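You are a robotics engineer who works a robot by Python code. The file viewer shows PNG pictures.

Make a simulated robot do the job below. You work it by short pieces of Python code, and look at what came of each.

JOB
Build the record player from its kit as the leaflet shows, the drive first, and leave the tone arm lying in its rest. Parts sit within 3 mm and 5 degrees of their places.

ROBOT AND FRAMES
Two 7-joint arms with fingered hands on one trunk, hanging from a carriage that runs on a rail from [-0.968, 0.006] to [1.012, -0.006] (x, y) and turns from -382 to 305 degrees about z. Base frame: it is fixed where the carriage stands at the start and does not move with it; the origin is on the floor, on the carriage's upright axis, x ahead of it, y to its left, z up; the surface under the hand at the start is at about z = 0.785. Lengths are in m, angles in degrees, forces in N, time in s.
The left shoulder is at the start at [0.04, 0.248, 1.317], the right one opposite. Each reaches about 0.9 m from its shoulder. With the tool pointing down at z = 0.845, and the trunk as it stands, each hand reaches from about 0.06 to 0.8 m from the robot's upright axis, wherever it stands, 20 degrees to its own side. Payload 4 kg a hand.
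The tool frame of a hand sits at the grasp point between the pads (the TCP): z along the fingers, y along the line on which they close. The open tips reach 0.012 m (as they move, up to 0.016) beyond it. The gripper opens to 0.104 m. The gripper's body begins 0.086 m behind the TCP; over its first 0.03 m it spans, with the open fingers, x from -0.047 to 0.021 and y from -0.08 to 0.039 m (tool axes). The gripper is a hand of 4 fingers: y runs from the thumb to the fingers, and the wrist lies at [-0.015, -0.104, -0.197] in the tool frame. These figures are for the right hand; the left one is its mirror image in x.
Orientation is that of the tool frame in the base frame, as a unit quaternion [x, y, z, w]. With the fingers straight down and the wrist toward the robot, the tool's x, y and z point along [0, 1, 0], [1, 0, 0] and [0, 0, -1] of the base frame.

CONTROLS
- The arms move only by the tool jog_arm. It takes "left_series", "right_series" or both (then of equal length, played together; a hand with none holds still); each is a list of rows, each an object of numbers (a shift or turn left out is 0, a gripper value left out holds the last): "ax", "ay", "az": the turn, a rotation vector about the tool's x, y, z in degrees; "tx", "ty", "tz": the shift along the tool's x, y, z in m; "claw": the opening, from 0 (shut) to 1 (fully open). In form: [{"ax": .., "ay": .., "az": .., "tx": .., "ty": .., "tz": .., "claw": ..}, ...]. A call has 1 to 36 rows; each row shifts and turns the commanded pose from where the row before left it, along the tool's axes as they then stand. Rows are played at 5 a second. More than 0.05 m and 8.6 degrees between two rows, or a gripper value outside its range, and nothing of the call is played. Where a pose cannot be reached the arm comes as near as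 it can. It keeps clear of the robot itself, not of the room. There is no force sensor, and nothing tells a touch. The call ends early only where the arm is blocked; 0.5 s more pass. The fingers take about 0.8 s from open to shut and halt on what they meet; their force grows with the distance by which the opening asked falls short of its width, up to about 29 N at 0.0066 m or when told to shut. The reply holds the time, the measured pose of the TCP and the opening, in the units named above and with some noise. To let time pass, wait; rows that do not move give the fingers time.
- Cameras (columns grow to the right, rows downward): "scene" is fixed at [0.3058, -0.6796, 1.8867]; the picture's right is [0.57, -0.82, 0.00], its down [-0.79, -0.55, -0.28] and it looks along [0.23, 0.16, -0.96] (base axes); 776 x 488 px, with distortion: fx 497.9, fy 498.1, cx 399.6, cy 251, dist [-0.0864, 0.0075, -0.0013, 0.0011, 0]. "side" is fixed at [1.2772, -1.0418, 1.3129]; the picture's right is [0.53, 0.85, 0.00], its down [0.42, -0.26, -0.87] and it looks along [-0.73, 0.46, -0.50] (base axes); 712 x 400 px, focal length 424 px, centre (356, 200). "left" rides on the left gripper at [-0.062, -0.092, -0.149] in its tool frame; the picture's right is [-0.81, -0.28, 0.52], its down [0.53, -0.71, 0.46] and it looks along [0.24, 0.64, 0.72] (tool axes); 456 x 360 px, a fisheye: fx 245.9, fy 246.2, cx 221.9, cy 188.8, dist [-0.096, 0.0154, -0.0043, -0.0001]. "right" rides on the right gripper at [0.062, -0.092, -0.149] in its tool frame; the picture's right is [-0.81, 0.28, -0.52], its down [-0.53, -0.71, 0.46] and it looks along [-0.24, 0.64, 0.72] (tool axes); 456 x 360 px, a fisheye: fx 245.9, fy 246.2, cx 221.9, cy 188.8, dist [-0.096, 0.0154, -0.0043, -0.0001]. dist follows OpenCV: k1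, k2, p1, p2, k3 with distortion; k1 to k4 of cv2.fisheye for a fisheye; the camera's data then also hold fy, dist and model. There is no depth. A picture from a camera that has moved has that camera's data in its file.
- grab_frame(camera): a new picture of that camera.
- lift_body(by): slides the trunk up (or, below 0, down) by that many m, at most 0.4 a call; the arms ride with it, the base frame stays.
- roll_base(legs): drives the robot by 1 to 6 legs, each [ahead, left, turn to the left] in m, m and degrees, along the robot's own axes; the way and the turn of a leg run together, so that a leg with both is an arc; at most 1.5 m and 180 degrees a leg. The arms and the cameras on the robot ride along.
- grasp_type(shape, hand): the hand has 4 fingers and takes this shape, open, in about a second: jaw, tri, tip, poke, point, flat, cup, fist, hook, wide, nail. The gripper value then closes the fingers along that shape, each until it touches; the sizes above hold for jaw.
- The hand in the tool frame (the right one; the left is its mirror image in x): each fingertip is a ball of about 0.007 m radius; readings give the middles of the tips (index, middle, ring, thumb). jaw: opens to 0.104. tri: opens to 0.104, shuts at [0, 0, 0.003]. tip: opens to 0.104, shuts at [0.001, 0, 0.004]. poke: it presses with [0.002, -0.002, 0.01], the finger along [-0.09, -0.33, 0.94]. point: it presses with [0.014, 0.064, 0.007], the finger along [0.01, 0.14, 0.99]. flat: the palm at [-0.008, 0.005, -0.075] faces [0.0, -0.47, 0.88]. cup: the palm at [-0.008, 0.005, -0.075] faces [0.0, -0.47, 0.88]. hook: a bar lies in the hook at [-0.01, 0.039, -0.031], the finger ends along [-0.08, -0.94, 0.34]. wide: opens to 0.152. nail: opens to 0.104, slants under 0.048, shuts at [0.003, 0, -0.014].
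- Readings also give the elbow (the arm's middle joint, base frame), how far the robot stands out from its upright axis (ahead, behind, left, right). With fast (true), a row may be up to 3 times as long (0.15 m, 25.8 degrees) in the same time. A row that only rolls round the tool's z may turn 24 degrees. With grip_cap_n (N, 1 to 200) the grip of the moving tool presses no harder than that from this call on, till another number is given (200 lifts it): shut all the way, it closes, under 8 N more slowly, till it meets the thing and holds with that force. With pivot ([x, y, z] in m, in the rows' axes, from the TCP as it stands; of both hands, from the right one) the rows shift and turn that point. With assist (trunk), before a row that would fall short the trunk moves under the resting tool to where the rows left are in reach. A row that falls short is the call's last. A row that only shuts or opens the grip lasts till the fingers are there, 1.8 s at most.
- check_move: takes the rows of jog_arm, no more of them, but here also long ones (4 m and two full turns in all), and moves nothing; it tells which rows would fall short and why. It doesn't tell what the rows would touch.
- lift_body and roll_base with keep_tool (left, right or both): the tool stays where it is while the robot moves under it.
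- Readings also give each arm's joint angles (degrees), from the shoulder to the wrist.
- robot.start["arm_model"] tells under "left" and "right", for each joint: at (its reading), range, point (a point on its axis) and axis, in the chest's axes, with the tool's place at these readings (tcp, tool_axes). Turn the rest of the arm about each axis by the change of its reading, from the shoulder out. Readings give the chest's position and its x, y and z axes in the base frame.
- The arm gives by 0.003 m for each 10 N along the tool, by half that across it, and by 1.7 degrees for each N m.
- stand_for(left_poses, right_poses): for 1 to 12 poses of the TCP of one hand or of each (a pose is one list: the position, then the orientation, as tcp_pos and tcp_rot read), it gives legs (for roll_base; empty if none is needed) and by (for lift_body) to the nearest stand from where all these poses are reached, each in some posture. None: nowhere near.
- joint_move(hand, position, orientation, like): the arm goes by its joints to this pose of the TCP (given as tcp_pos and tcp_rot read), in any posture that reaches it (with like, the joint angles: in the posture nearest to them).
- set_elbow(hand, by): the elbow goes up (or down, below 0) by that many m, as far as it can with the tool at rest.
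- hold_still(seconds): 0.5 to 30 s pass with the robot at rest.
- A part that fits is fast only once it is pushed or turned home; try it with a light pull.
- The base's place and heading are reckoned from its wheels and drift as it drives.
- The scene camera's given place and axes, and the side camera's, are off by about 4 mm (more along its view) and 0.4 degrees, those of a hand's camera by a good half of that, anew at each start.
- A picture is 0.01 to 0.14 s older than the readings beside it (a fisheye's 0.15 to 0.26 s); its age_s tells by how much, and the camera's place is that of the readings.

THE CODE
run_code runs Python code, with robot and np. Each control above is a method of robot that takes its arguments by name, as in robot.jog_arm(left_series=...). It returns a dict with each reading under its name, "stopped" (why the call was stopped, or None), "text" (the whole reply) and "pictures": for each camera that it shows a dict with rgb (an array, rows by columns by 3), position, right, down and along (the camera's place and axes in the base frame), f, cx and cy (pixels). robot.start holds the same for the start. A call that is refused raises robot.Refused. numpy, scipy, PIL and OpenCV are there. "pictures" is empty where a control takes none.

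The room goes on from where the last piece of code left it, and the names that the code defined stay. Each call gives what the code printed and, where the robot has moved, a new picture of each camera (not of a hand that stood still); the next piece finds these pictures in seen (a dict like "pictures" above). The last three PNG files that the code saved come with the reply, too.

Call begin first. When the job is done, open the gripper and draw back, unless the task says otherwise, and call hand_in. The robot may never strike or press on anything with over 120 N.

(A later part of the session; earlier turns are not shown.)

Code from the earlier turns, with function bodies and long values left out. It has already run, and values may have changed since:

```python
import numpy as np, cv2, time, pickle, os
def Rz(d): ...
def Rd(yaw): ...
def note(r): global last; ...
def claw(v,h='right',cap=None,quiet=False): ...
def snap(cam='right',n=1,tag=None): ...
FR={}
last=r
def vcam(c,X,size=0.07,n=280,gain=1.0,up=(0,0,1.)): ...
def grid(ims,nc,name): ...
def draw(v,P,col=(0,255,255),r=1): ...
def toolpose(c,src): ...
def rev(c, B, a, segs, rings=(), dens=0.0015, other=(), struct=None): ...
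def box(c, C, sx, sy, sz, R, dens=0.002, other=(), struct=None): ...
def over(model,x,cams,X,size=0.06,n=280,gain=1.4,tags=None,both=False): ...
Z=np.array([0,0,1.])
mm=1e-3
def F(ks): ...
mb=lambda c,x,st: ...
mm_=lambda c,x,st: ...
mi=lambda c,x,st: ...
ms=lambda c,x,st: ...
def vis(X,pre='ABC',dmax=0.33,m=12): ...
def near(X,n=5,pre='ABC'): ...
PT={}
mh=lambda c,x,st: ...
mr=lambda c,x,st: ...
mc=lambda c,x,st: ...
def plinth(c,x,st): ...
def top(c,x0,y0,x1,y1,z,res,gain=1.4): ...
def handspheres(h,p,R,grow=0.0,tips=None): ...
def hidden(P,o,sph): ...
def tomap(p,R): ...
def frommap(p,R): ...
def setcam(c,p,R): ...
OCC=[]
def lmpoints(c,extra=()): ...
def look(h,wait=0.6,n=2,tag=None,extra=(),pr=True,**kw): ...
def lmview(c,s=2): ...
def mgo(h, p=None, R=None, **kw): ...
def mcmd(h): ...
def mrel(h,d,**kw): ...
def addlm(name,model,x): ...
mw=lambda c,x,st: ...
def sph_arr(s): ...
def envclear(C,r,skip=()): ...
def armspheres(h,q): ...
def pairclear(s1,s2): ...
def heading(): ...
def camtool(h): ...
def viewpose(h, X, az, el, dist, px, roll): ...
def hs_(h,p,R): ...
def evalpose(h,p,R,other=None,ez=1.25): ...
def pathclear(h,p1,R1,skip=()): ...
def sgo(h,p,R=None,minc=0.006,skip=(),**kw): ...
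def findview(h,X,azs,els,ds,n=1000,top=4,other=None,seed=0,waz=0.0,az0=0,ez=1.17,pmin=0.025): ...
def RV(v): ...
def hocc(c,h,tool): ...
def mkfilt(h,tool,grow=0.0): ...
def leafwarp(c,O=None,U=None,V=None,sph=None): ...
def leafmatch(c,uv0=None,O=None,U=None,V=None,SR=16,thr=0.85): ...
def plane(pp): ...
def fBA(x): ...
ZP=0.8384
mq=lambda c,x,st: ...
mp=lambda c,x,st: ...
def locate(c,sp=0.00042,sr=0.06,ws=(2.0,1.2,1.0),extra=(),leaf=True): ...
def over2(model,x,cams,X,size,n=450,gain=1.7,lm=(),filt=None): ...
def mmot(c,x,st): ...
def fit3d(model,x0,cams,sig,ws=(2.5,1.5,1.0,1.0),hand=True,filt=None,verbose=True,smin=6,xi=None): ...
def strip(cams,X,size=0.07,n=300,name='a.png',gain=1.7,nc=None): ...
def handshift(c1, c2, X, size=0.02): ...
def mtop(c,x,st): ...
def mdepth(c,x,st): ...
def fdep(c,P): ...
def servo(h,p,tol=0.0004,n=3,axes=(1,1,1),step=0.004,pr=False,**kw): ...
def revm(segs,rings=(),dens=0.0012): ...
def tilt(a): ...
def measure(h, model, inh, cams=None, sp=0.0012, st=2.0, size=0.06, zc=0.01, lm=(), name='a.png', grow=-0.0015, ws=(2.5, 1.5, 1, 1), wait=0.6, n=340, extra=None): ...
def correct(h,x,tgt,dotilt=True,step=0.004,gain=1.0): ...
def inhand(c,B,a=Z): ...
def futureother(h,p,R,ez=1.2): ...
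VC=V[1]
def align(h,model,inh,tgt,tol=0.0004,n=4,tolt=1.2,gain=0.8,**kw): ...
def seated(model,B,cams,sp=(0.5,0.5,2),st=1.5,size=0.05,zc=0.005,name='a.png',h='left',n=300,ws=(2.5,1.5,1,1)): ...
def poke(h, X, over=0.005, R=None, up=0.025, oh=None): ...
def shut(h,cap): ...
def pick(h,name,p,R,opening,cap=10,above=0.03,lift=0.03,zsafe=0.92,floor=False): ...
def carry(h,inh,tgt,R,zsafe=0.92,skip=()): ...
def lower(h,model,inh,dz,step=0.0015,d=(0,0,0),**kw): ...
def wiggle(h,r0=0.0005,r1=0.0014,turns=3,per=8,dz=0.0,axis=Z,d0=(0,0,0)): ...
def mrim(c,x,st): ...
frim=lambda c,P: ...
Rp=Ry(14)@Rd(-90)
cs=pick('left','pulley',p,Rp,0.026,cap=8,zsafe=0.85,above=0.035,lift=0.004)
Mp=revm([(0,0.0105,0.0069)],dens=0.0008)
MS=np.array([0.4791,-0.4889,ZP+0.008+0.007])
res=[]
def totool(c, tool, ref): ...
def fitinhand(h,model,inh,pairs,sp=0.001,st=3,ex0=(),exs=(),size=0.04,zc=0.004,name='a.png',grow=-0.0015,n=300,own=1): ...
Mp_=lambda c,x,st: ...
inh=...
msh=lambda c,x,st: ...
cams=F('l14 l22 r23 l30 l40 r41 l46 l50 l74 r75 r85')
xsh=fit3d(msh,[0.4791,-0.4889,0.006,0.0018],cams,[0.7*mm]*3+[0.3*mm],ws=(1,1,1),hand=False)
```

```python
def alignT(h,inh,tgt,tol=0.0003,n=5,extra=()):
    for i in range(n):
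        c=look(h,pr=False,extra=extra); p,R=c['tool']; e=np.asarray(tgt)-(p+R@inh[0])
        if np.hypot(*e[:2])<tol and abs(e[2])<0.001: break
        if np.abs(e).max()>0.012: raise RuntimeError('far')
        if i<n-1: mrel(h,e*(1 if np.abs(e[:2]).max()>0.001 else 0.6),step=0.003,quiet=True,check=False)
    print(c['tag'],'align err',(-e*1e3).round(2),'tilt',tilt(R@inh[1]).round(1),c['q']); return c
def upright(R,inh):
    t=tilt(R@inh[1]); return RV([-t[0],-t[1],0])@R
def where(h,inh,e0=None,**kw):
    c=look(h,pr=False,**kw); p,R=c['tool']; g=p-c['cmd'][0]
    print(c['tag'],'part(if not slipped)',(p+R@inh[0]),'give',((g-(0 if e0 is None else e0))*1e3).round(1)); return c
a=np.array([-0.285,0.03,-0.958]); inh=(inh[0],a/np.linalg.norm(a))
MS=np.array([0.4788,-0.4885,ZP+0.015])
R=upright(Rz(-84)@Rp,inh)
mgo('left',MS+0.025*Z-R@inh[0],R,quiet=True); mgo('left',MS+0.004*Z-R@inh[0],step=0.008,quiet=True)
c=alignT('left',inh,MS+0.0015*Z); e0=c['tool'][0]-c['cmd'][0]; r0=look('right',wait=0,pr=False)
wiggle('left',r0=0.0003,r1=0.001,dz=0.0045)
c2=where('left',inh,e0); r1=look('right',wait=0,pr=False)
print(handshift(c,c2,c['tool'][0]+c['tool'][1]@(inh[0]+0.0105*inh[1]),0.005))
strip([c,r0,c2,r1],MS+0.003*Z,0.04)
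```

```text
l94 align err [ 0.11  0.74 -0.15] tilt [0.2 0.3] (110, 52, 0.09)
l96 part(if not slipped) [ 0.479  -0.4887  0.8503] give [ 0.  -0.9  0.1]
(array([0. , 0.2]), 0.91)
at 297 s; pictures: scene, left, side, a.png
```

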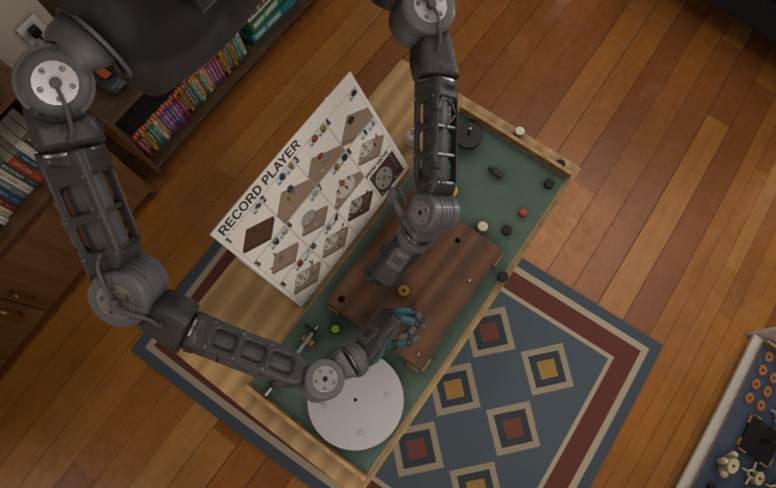

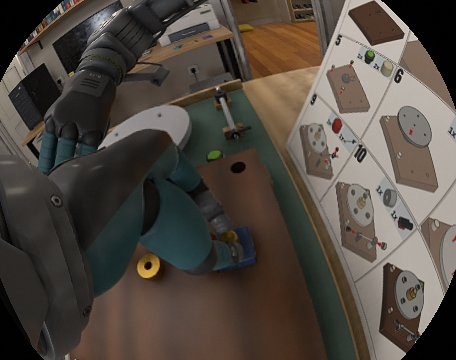

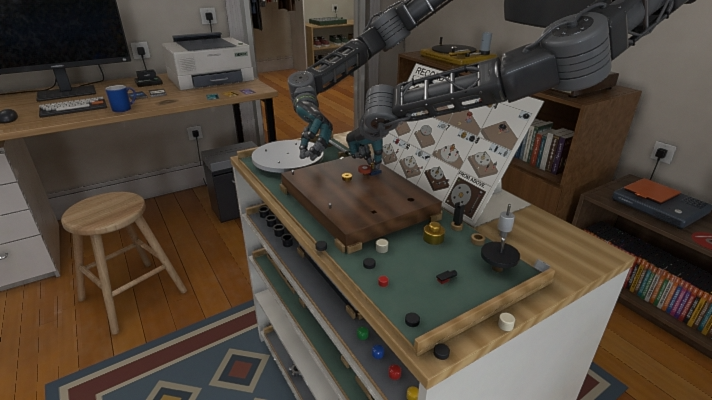

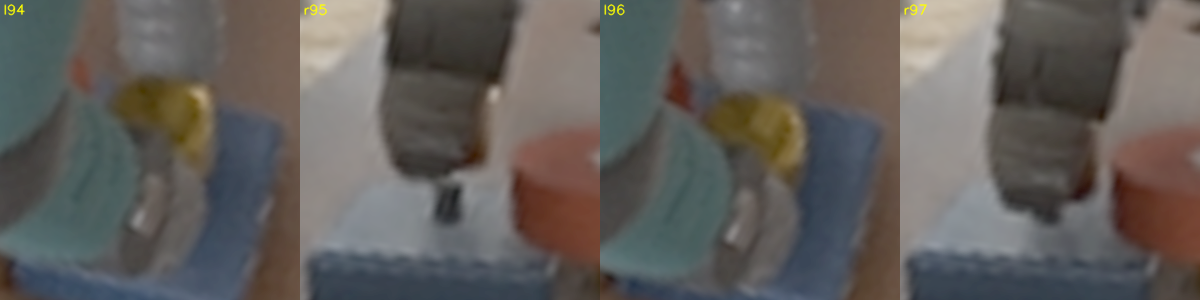

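```python
mrel('left',[0,0,-0.0035],step=0.0015,quiet=True,check=False); c3=where('left',inh,e0)
mrel('left',[0,0,-0.002],step=0.001,quiet=True,check=False); c3=where('left',inh,e0)
mrel('left',[0,0,0.001],quiet=True,check=False)
claw(0.24,'left',cap=10,quiet=True); mrel('left',[0,0,0.04],step=0.008,quiet=True)
Mp=revm([(0,0.0102,0.0066)],dens=0.0008); ex=[(MS,0.01)]
cl=look('left',extra=ex,pr=False); cr=look('right',wait=0,extra=ex,pr=False)
xp=seated(Mp,np.r_[MS[:2],ZP+0.009],[cl,cr],size=0.04,name='a.png')
note(robot.grasp_type(shape='poke',hand='left')); R=Rd(-150); mgo('left',None,R,quiet=True)
o=poke('left',np.r_[MS[:2],xp[2]+0.0102]+0.002*R[:,1],over=0.004,oh='right')
mrel('left',[0,0,0.01],quiet=True)
cl=look('left',extra=ex,pr=False); cr=look('right',wait=0,extra=ex,pr=False)
xp=seated(Mp,np.r_[MS[:2],ZP+0.009],[cl,cr],size=0.04,name=None)
strip([o,cr,cl],MS+[0,-0.01,0],0.07,name='b.png')
```

```text
l98 part(if not slipped) [ 0.4786 -0.4881  0.8468] give [-0.3 -0.3  0. ]
l99 part(if not slipped) [ 0.479  -0.4888  0.8463] give [ 0.  -1.1  1.5]
seated [ 0.4784 -0.4881  0.8467] d [-0.43  0.37 -0.69] tilt [ 0.2 -3.4]
press: tool-p [-1.4 -1.7 -0.3] give [-1.4 -1.7  3.7] [-0.0032, -0.002, 0.0031]
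seated [ 0.4789 -0.488   0.8471] d [ 0.08  0.46 -0.32] tilt [ 2.2 -1. ]
at 315 s; pictures: scene, left, side, a.png, b.png
```

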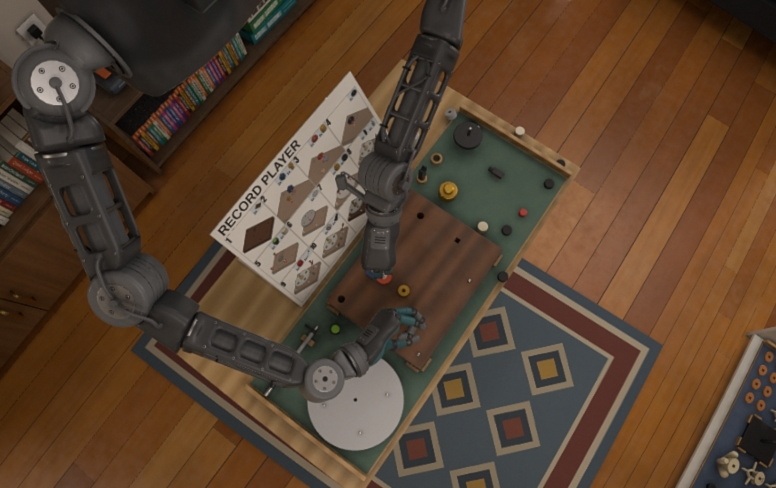

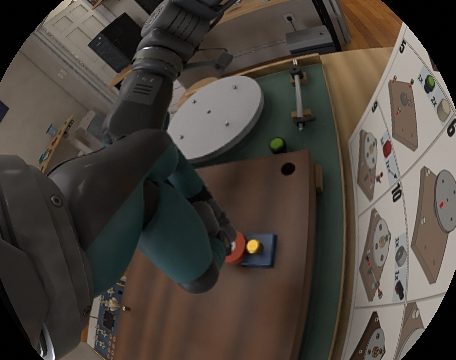

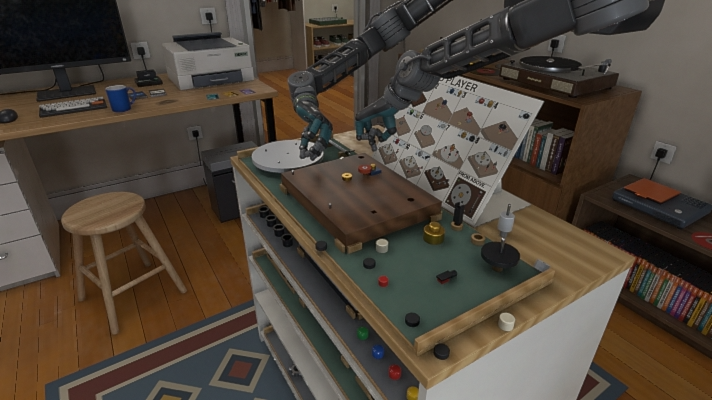

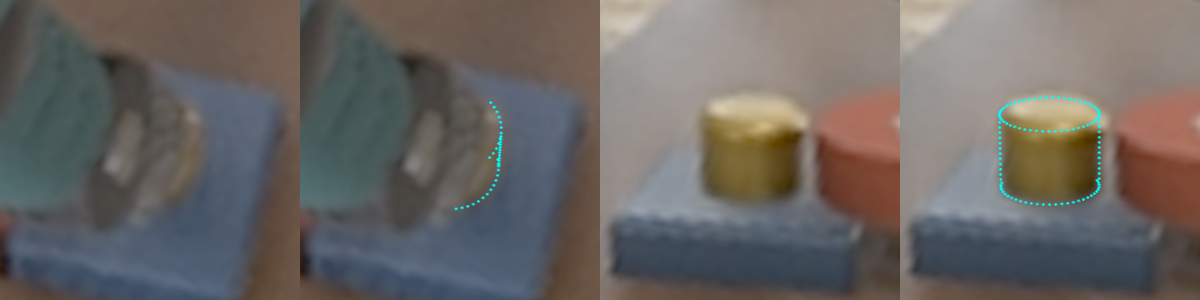

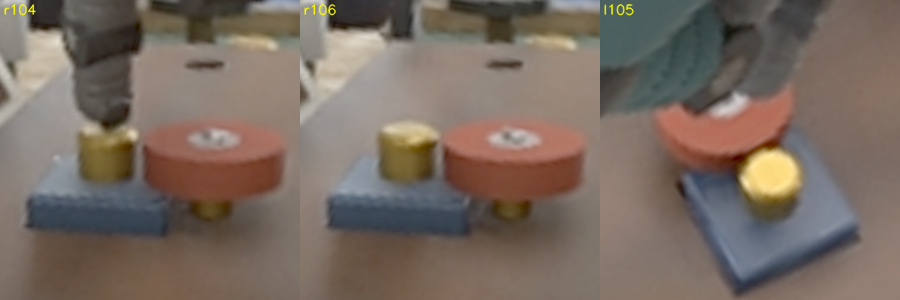

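```python
addlm('pulley_in',Mp,np.r_[0.4788,-0.4882,0.847,0,0]); OCC[:]=[]
mgo('left',np.r_[mcmd('left')[0][:2],0.92],quiet=True)
sgo('left',[0.86,-0.50,0.93],Rd(-100),quiet=True)
note(robot.grasp_type(shape='tri',hand='left'))
Rs=Rd(-100)
cs=pick('left','sub',np.r_[PT['sub'][:2],0.8322]+0.0005*Rs[:,1],Rs,0.083,cap=14,above=0.04,lift=0.045,zsafe=0.93)
inh=inhand(cs[0],PT['sub'][:3]-0.0107*Z)
d=snap('side',2,'d')
grid([vcam(c,c['tool'][0],0.12,300,1.6)['rgb'] for c in cs]+[vcam(d,cs[2]['tool'][0]-0.02*Z,0.14,300,1.6)['rgb']],4,'a.png')
```

```text
l109 servo err [-0.36 -0.52  0.55] (609, 1, 0.08)
l110 tool [ 0.8793 -0.4734  0.8321] -cmd [1.03 1.56 0.84] [ 0.44  0.   -0.17] -avg [-0.12 -0.17  0.69] q (613, 1, 0.08)
shut 0.0623 [[-0.0084, 0.0374, 0.0036], [0.0095, 0.0379, 0.0042], [0.0255, -0.0055, -0.0655], [0.0001, -0.0394, 0.0032]]
L t 330.4 pos [ 0.8784 -0.4739  0.8757] err [ 0.1  1.1 -0.5] rot [ 0.3 -0.1 -0.2] w 0.0623 q [76, 69, -116, 116, 23, -39, 75] chz 1.3161 elbz 1.269 clr 0.200 
w 0.0623 [[-0.0084, 0.0374, 0.0036], [0.0095, 0.0379, 0.0042], [0.0249, -0.0051, -0.0655], [0.0001, -0.0394, 0.0032]]
at 331 s; pictures: scene, left, side, a.png
```

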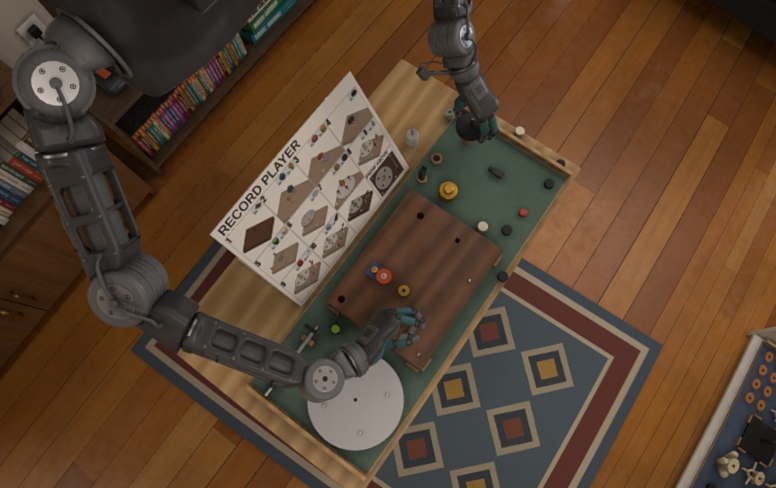

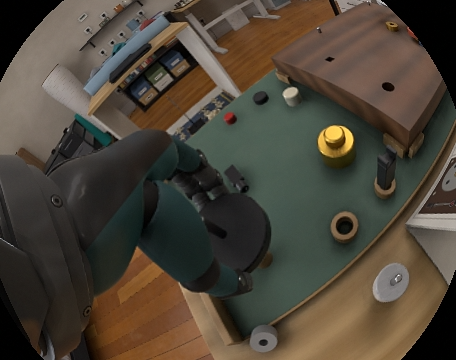

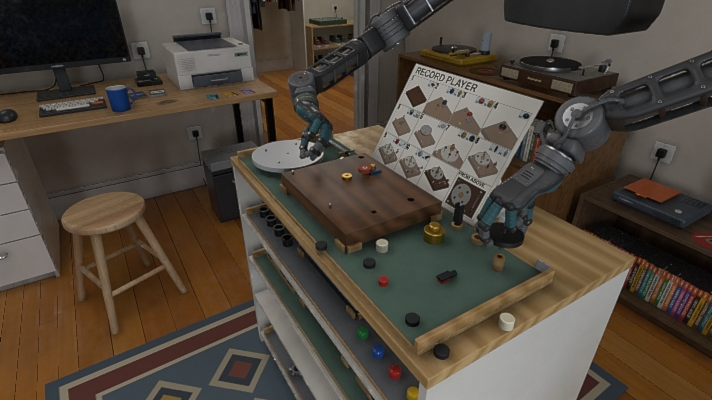

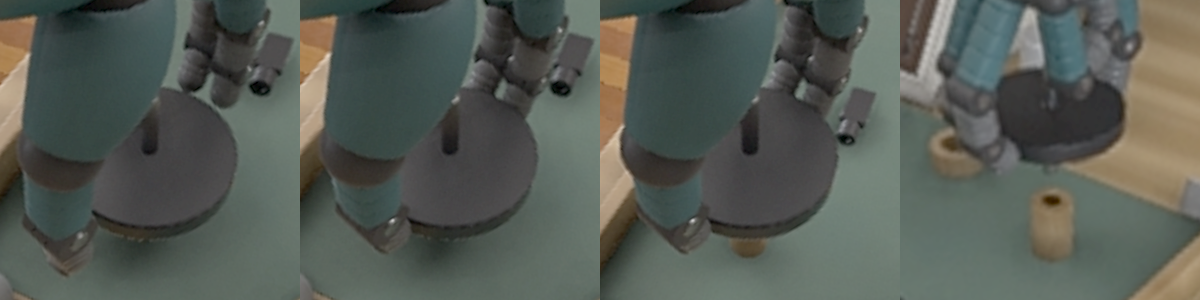

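```python
sgo('right',VC[0]+[-0.012,-0.008,0.0],VC[1])
BT=np.array([0.4788,-0.5655,ZP+0.0103])
carry('left',inh,BT+0.036*Z,Rd(-128),zsafe=0.94)
Ms_=lambda c,x,st: rev(c,x[:3],RV([x[3],x[4],0])@Z,[(-x[5],0,x[6]),(0,0.0107,0.0342),(0.0107,0.040,0.0033)],dens=0.0012,struct=st)
ex=[(BT+0.04*Z,0.04)]
cl=look('left',extra=ex); cr=look('right',wait=0,extra=ex); fl=mkfilt('left',cl['tool'],-0.001)
p,R=cl['tool']; x=fit3d(Ms_,np.r_[p+R@inh[0],0,0,0.025,0.0036],[cl,cr],[mm]*3+[1.5]*2+[3*mm,0.4*mm],hand=False,filt=fl,ws=(3,2,1.5,1,1)); print(x)
grid(over2(Ms_,x,[cl,cr],x[:3],0.11,n=400,filt=fl,lm=['bearing_in']),4,'a.png')
```

```text
R t 331.9 pos [ 0.4035 -0.6824  0.8978] err [-1.2  1.3 -3. ] rot [ 0.2  0.  -0.1] w 0.0108 q [45, 31, -53, 48, 134, -54, -149] chz 1.3161 elbz 1.1262 clr 0.145 
L t 336.7 pos [ 0.4799 -0.5635  0.8933] err [ 1.   2.5 -0.2] rot [ 0.  -0.3 -0.1] w 0.0622 q [77, 6, -109, 74, 51, -40, 54] chz 1.3154 elbz 1.2344 clr 0.219 
l113 tool [ 0.4799 -0.5641  0.8928] -cmd [ 0.95  1.85 -0.71] [ 0.08 -0.18  0.03] -avg [ 0.49 -0.66  0.37] q (470, 2, 0.1)
r114 tool [ 0.4043 -0.6825  0.8981] -cmd [-0.41  1.22 -2.72] [ 0.23  0.04 -0.16] -avg [ 0.36 -0.48  0.31] q (559, 0, 0.09)
  fit n [77, 157] med 0.23
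[ 0.4811 -0.5634  0.8854 -0.8138 -1.7539  0.0284  0.0039]
at 337 s; pictures: scene, right, left, side, a.png
```

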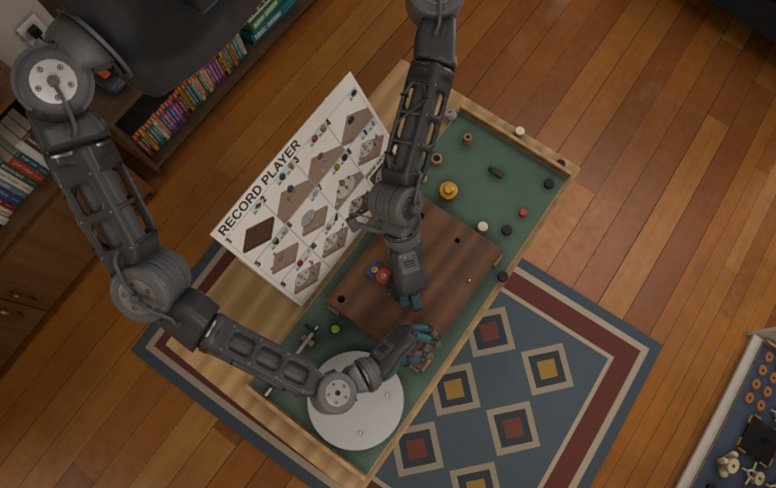

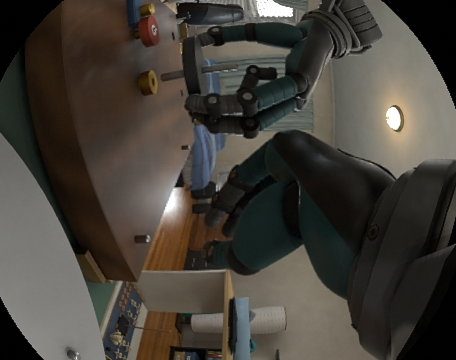

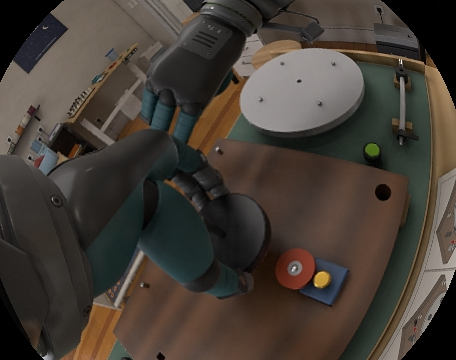

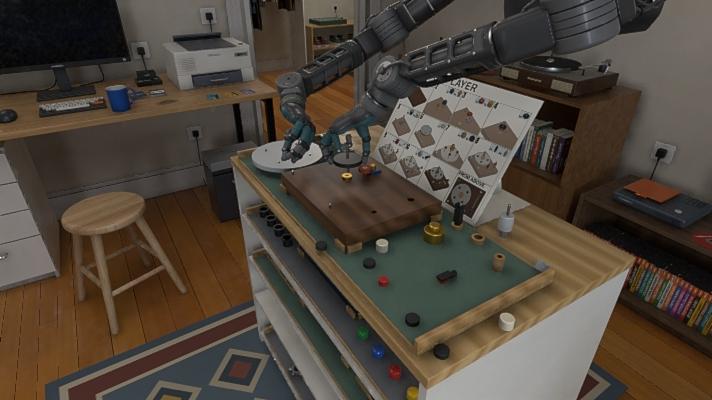

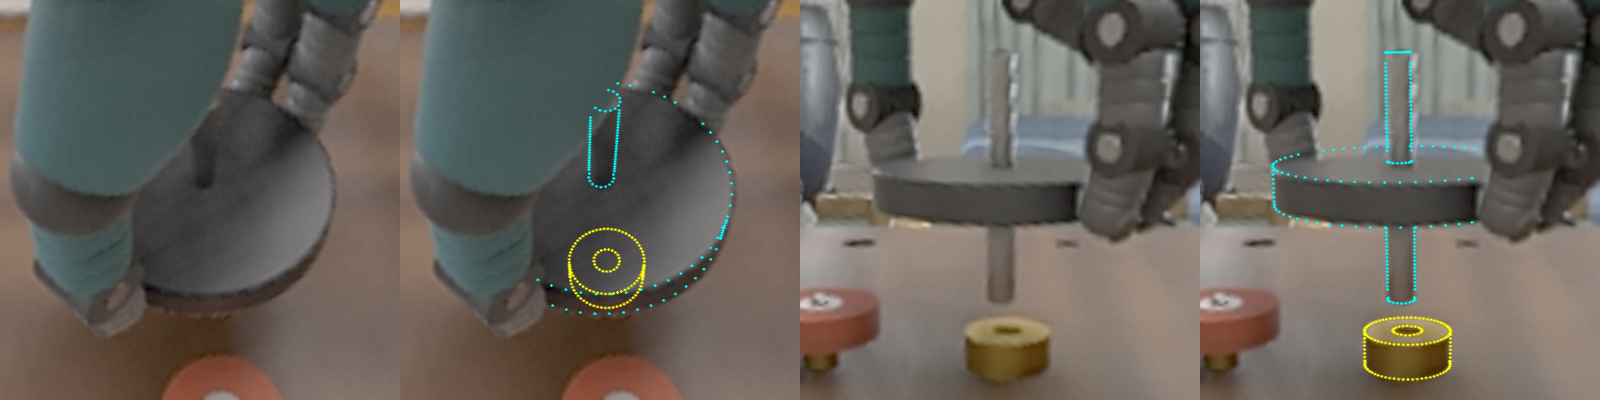

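```python
def align(h,model,inh,tgt,tol=0.0004,n=4,tolt=1.2,gain=0.7,**kw):
    nm=kw.pop('name','a.png')
    for i in range(n):
        x,inh,cams=measure(h,model,inh,name=nm,**kw)
        e=x[:3]-tgt
        if np.hypot(*e[:2])<tol and abs(e[2])<0.0012 and np.abs(x[3:]).max()<tolt: break
        if np.abs(e).max()>0.015: raise RuntimeError('too far')
        if i<n-1: correct(h,x,tgt+(0.4*e if np.abs(e[:2]).max()<0.001 else 0)*np.array([1,1,0]),dotilt=np.abs(x[3:]).max()>tolt*0.7,gain=gain)
    print('   err mm',(e*1e3).round(2)); return x,inh,cams
Ms=revm([(0,0.028,0.0035),(0.028,0.0385,0.0343),(0.0385,0.068,0.0035)],dens=0.001)
a=RV([x[3],x[4],0])@Z; inh=inhand(cl,x[:3]-0.028*a,a)
kw=dict(zc=0.025,size=0.1,extra=[(BT+0.035*Z,0.04)],st=1.0,n=4)
x,inh,cams=align('left',Ms,inh,BT+0.002*Z,zc=0.025,size=0.1,extra=[(BT+0.035*Z,0.04)],st=1.0,lm=['bearing_in'],tolt=0.8)
e0=cams[0]['tool'][0]-cams[0]['cmd'][0]
wiggle('left',r0=0.0003,r1=0.001,dz=0.005)
x,i2,cams=measure('left',Ms,inh,zc=0.025,size=0.1,extra=[(BT+0.035*Z,0.04)],st=1.0,name=None); print((i2[0]-inh[0])*1e3)
```

```text
fit n [82, 182] med 0.25
l115 part [ 0.482  -0.5639  0.8575] tilt [-0.8 -1.5] in hand [ 1.4 -1.5 35.4] tool-cmd [ 1.   1.7 -0.6] [(469, 2, 0.1), (514, 0, 0.09)]
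  fit n [78, 189] med 0.35
l117 part [ 0.4783 -0.566   0.8505] tilt [-0.  -0.7] in hand [ 1.5 -1.  36.2] tool-cmd [0.6 1.5 0. ] [(462, 2, 0.1), (519, 0, 0.09)]
  fit n [83, 194] med 0.37
l119 part [ 0.4785 -0.5651  0.8511] tilt [-0.7  0.2] in hand [ 1.6 -1.1 36.1] tool-cmd [0.6 2.  0.3] [(465, 2, 0.09), (515, 0, 0.09)]
  fit n [88, 190] med 0.33
l121 part [ 0.479  -0.5666  0.8509] tilt [-0.7 -1.1] in hand [ 2.1 -0.8 36. ] tool-cmd [0.5 1.5 0.4] [(449, 2, 0.11), (514, 0, 0.09)]
   err mm [ 0.19 -1.09  0.17]
  fit n [77, 184] med 0.28
l123 part [ 0.4788 -0.5673  0.8489] tilt [0.2 0.4] in hand [ 1.7 -1.  35.3] tool-cmd [0.7 0.5 2.8] [(452, 2, 0.1), (507, 0, 0.09)]
[-0.4478 -0.1362 -0.6702]
at 347 s; pictures: scene, left, side, a.png
```

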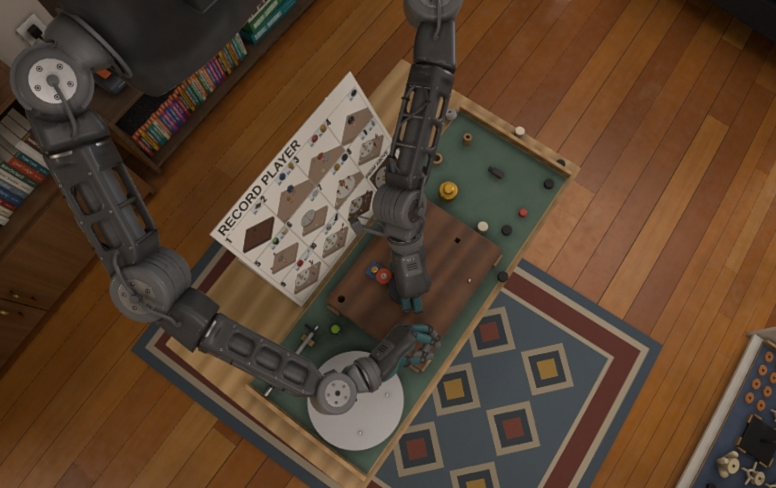

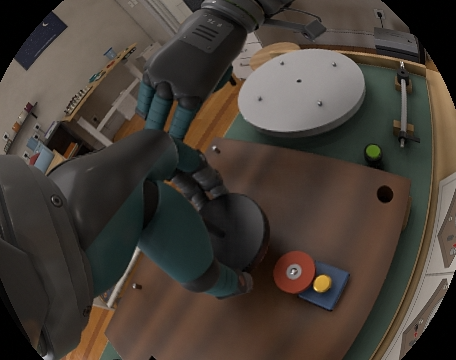

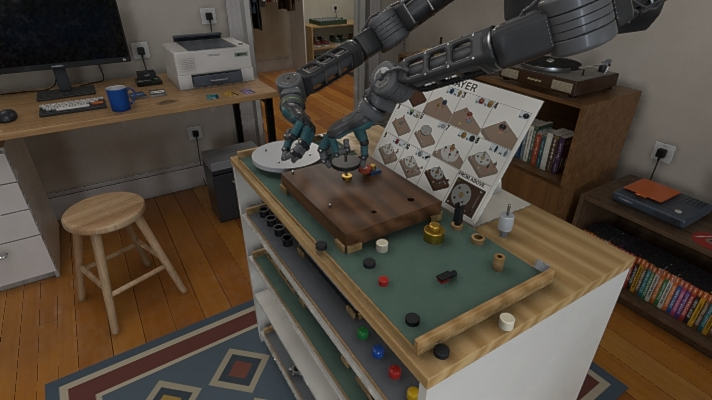

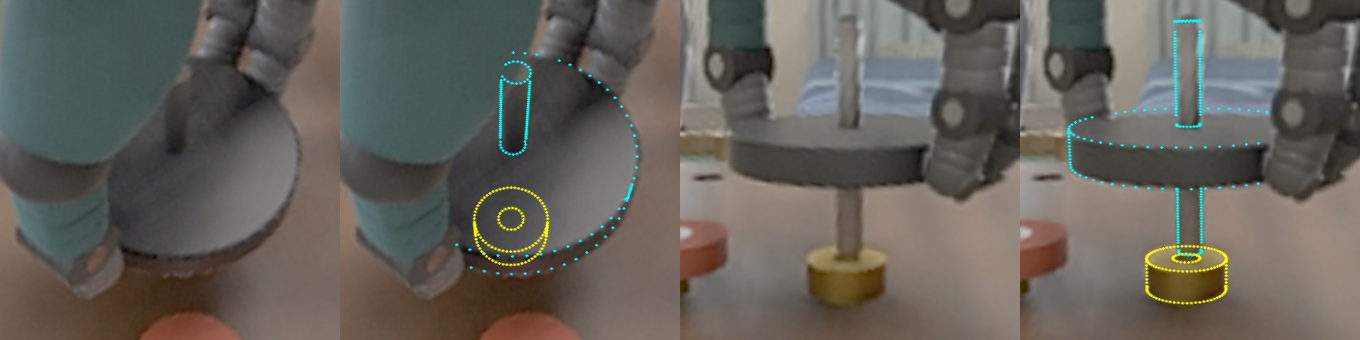

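```python
Ms=revm([(0,0.028,0.0036),(0.028,0.0385,0.0348),(0.0385,0.069,0.0033)],dens=0.001)
mrel('left',[0,0,0.005],step=0.002,quiet=True,check=False)
def align(h,model,inh,tgt,tol=0.00045,n=6,tolt=1.5,gain=0.6,**kw):
    nm=kw.pop('name','a.png'); 
    for i in range(n):
        x,inh,cams=measure(h,model,inh,name=nm,**kw)
        e=x[:3]-tgt
        if np.hypot(*e[:2])<tol and abs(e[2])<0.0012 and np.abs(x[3:]).max()<tolt: print('   ok',(e*1e3).round(2)); return x,inh,cams
        if np.abs(e).max()>0.015: raise RuntimeError('too far')
        if i<n-1: correct(h,x,tgt+(0.45*e if np.abs(e[:2]).max()<0.0015 else 0)*np.array([1,1,0]),dotilt=np.abs(x[3:]).max()>tolt,gain=gain)
    if np.hypot(*e[:2])>0.0008: raise RuntimeError('not converged %s'%e)
    print('   nearly',(e*1e3).round(2)); return x,inh,cams
KW=dict(zc=0.025,size=0.1,extra=[(BT+0.035*Z,0.04)],st=0.7)
x,inh,cams=align('left',Ms,inh,BT+0.0015*Z,lm=['bearing_in'],**KW)
wiggle('left',r0=0.0003,r1=0.0009,dz=0.0045)
x,i2,cams=measure('left',Ms,inh,name=None,**KW); print((i2[0]-inh[0])*1e3)
```

```text
fit n [86, 186] med 0.37
l125 part [ 0.4793 -0.5661  0.8512] tilt [ 0.4 -0.6] in hand [ 2.4 -1.4 35.4] tool-cmd [0.3 1.7 0.2] [(443, 2, 0.09), (518, 0, 0.09)]
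  fit n [74, 177] med 0.35
l127 part [ 0.4791 -0.566   0.8501] tilt [ 0.9 -0.4] in hand [ 2.1 -1.5 35.3] tool-cmd [ 0.5  1.3 -0.1] [(460, 2, 0.09), (513, 0, 0.09)]
  fit n [78, 188] med 0.34
l129 part [ 0.4791 -0.566   0.85  ] tilt [ 1.1 -0.4] in hand [ 2.  -1.5 35.3] tool-cmd [ 0.8  1.  -0.2] [(457, 2, 0.09), (517, 0, 0.09)]
  fit n [73, 185] med 0.35
l131 part [ 0.4786 -0.5649  0.8499] tilt [ 1.3 -0.5] in hand [ 2.  -1.6 35.3] tool-cmd [ 0.4  1.6 -0.6] [(463, 2, 0.09), (520, 0, 0.1)]
  fit n [65, 193] med 0.32
l133 part [ 0.4793 -0.5657  0.8506] tilt [ 0.9 -0.6] in hand [ 2.1 -1.7 35.4] tool-cmd [ 0.8  1.1 -0.1] [(451, 2, 0.09), (522, 0, 0.1)]
  fit n [64, 193] med 0.31
l135 part [ 0.4794 -0.5656  0.8506] tilt [ 0.9 -0.9] in hand [ 2.2 -1.9 35.3] tool-cmd [1.  1.  0.2] [(447, 2, 0.1), (524, 0, 0.09)]
   nearly [ 0.58 -0.11  0.44]
  fit n [75, 189] med 0.35
l137 part [ 0.4783 -0.5658  0.8496] tilt [ 1.1 -0.7] in hand [ 2.  -2.  34.6] tool-cmd [0.  0.8 3. ] [(449, 2, 0.09), (498, 0, 0.09)]
[-0.1719 -0.0868 -0.6905]
at 360 s; pictures: scene, side, a.png
```

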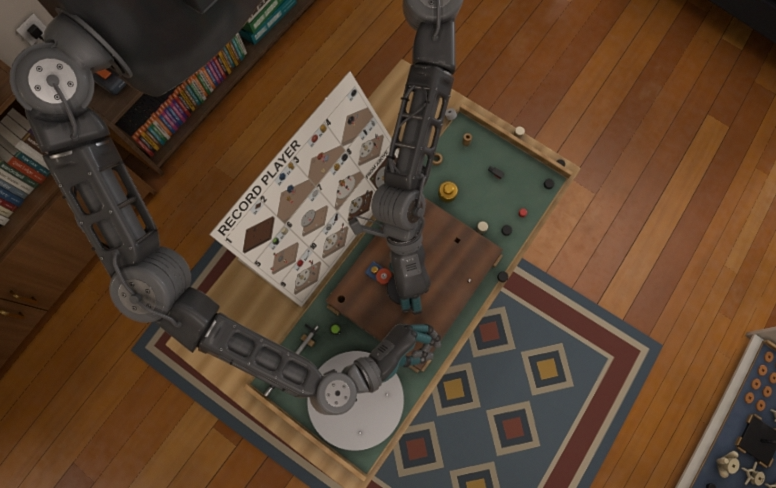

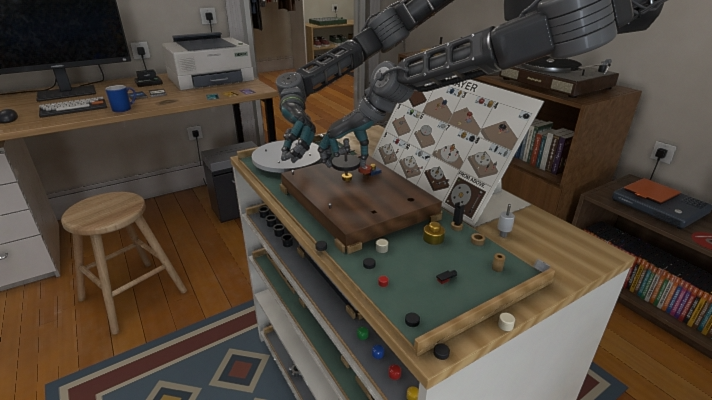

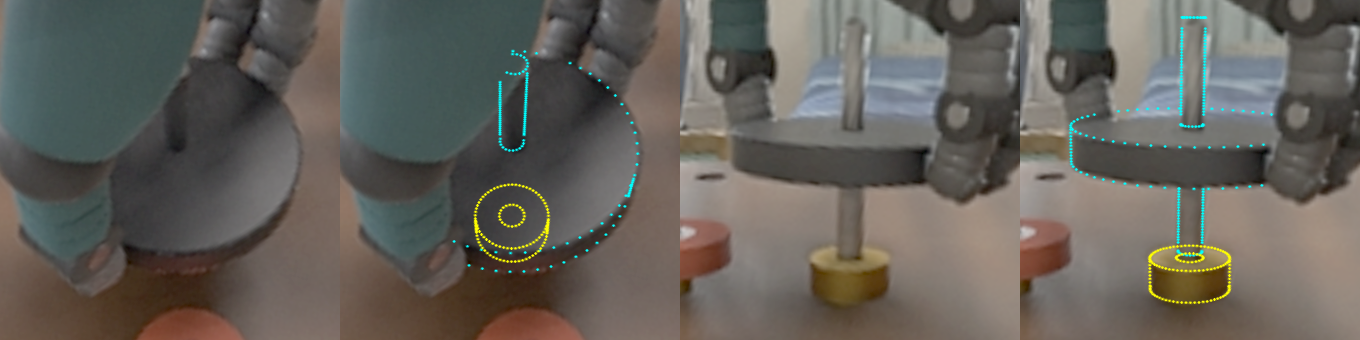

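```python
mrel('left',[0,0,0.0045],step=0.002,quiet=True,check=False)
def Ms(c,x,st):
    a=RV([x[3],x[4],0])@Z
    if c['cam']=='left': return rev(c,x[:3],a,[(0.028,0.0385,0.0346)],dens=0.0006,struct=st)
    return rev(c,x[:3],a,[(0,0.028,0.0036),(0.028,0.0385,0.0346),(0.0385,0.069,0.0033)],dens=0.001,struct=st)
inh=(inh[0]+mcmd('left')[1].T@np.array([-0.001,0,0]),inh[1])
KW=dict(zc=0.025,size=0.1,extra=[(BT+0.035*Z,0.04)],st=0.7)
x,inh,cams=measure('left',Ms,inh,lm=['bearing_in'],**KW)
# pose in the hand as it was known when grasped
x0,i0,_=measure('left',Ms,inhand(cs[0],PT['sub'][:3]-0.0385*Z),cams=[cs[0]],name=None,st=0.3,sp=0.0005)
x0,i0,_=measure('left',Ms,i0,cams=[cs[2]],name='b.png',st=0.3,sp=0.001,size=0.1,zc=0.025)
```

```text
fit n [50, 189] med 0.32
l139 part [ 0.4789 -0.5649  0.8505] tilt [ 1.1 -0.3] in hand [ 1.8 -1.7 35.3] tool-cmd [1.  1.6 0.1] [(461, 2, 0.09), (517, 0, 0.09)]
  fit n [72] med 0.19
l110 part [ 0.8792 -0.4731  0.7952] tilt [0.3 0.1] in hand [-0.1 -0.  36.8] tool-cmd [1.  1.6 0.8] [(613, 1, 0.08)]
  fit n [60] med 0.12
l112 part [ 0.8785 -0.474   0.8389] tilt [0.4 0. ] in hand [-0.2  0.2 37.1] tool-cmd [ 0.5  0.8 -0.2] [(647, 1, 0.07)]
at 362 s; pictures: scene, side, a.png, b.png
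```

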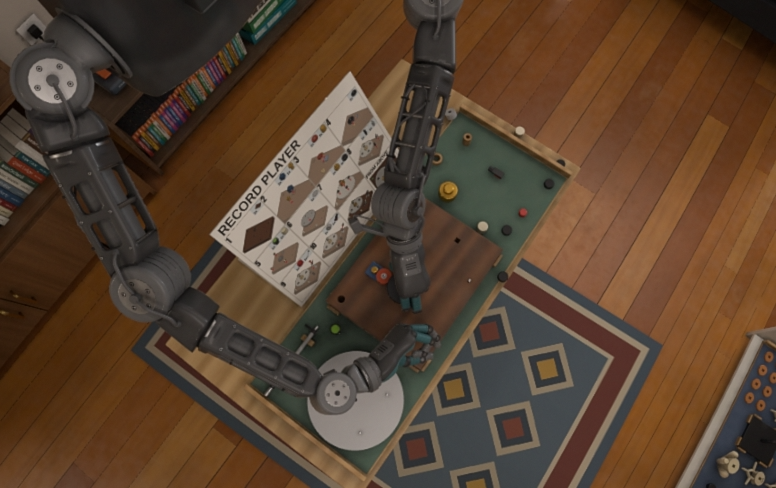

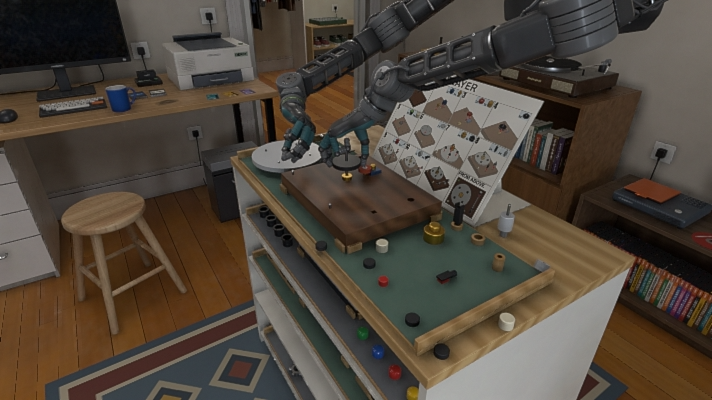

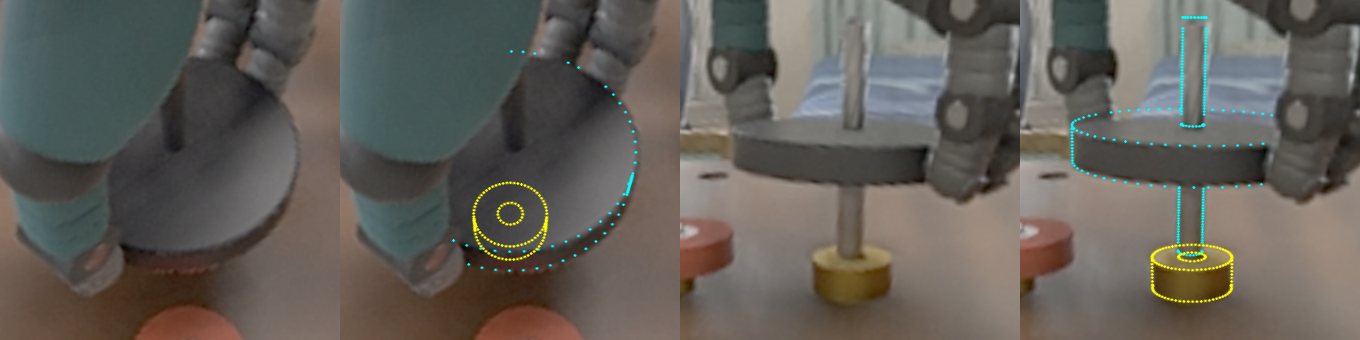

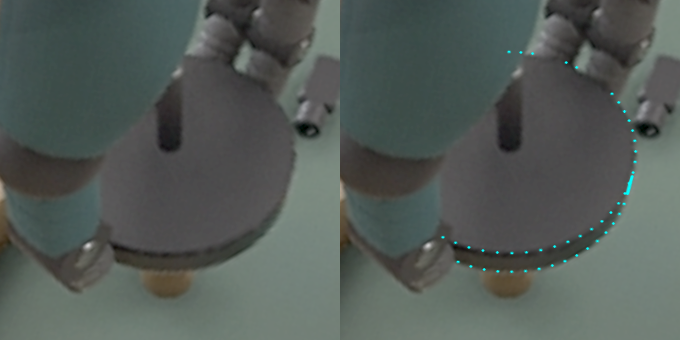

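```python
ims=[]
for c in (cs[2],cams[0]):
    p,R=c['tool']; x_=np.r_[p+R@i0[0],tilt(R@i0[1])]
    v=vcam(c,p+R@np.array([0,0,0.004]),0.09,450,1.9,up=-R[:,2]); ims.append(v['rgb'].copy())
    draw(v,rev(c,x_[:3],R@i0[1],[(0.028,0.0385,0.0346),(0.0385,0.069,0.0033)],dens=0.001)[0]); ims.append(v['rgb'])
grid(ims,4,'a.png')
p,R=cams[0]['tool']; print(p+R@i0[0],tilt(R@i0[1]))
```

```text
[ 0.4762 -0.5652  0.8487] [1.2165 1.2201]
at 362 s; pictures: a.png
```

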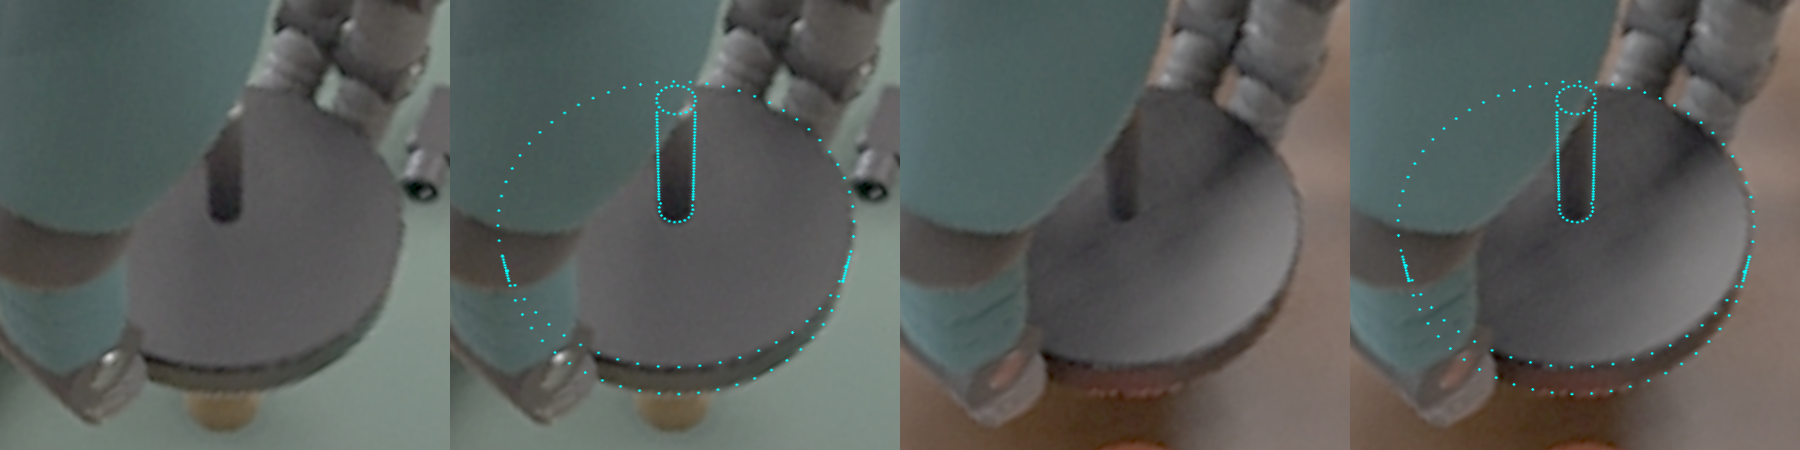

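```python
inh=(i0[0]+np.array([0.0002,-0.0002,-0.0015]),i0[1])
mrel('left',[0,0,0.001],quiet=True,check=False)
p,R=cams[0]['tool']; correct('left',np.r_[p+R@inh[0]+0.001*Z,tilt(R@inh[1])],BT+0.002*Z,gain=0.9)
ex=[(BT+0.035*Z,0.04)]
c=alignT('left',inh,BT+0.0015*Z,extra=ex); e0=c['tool'][0]-c['cmd'][0]; r0=look('right',wait=0,pr=False,extra=ex)
wiggle('left',r0=0.0003,r1=0.001,dz=0.0045)
c2=where('left',inh,e0,extra=ex); r1=look('right',wait=0,pr=False,extra=ex)
strip([r0,r1],BT+0.005*Z,0.04)
```

```text
l145 align err [-0.44 -0.05 -0.07] tilt [0.2 0.5] (459, 2, 0.1)
l147 part(if not slipped) [ 0.4793 -0.5658  0.8451] give [ 1.  -0.3 -0.5]
at 373 s; pictures: scene, left, side, a.png
```

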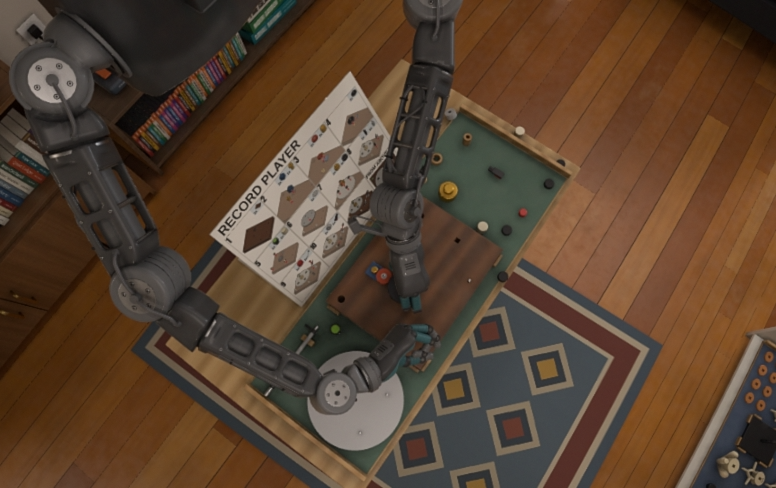

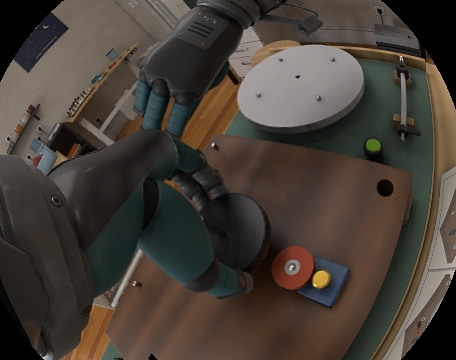

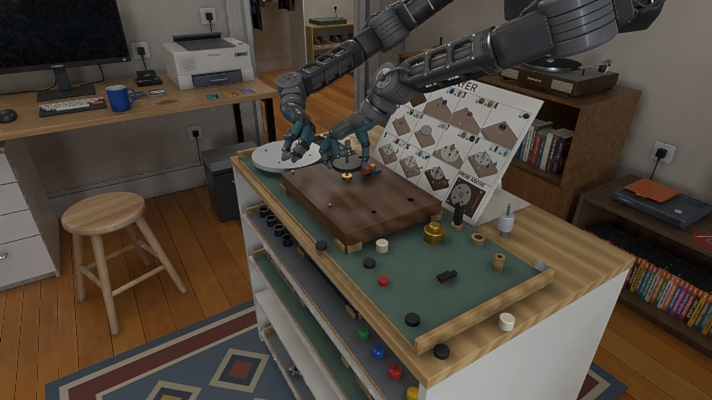

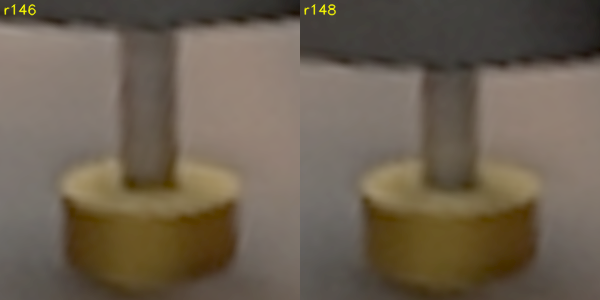

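```python
def descend(h,inh,e0,steps,maxgive=0.002,step=0.002,**kw):
    for d in steps:
        mrel(h,[0,0,-d],step=step,quiet=True,check=False); c=where(h,inh,e0,**kw)
        g=(c['tool'][0]-c['cmd'][0]-e0)[2]
        if g>maxgive: break
    return c,g
ex=[(BT+0.02*Z,0.04)]
c,g=descend('left',inh,e0,[0.008,0.006,0.004,0.003,0.002,0.002,0.002],maxgive=0.0028,extra=ex)
r1=look('right',wait=0,pr=False,extra=ex)
strip([c,r1],BT+0.005*Z+[0,0.02,0],0.13,n=400)
```

```text
l149 part(if not slipped) [ 0.4787 -0.5652  0.8374] give [ 0.3  0.3 -0.2]
l150 part(if not slipped) [ 0.4789 -0.5652  0.8321] give [0.6 0.3 0.5]
l151 part(if not slipped) [ 0.4788 -0.5652  0.8272] give [ 0.5  0.4 -0.5]
l152 part(if not slipped) [ 0.4789 -0.5657  0.825 ] give [ 0.6 -0.2  0.4]
l153 part(if not slipped) [ 0.4789 -0.5657  0.8227] give [ 0.6 -0.2  0.1]
l154 part(if not slipped) [ 0.4786 -0.5658  0.8219] give [ 0.3 -0.3  1.2]
l155 part(if not slipped) [ 0.4784 -0.5661  0.8215] give [ 0.1 -0.5  2.8]
at 382 s; pictures: scene, left, side, a.png
```

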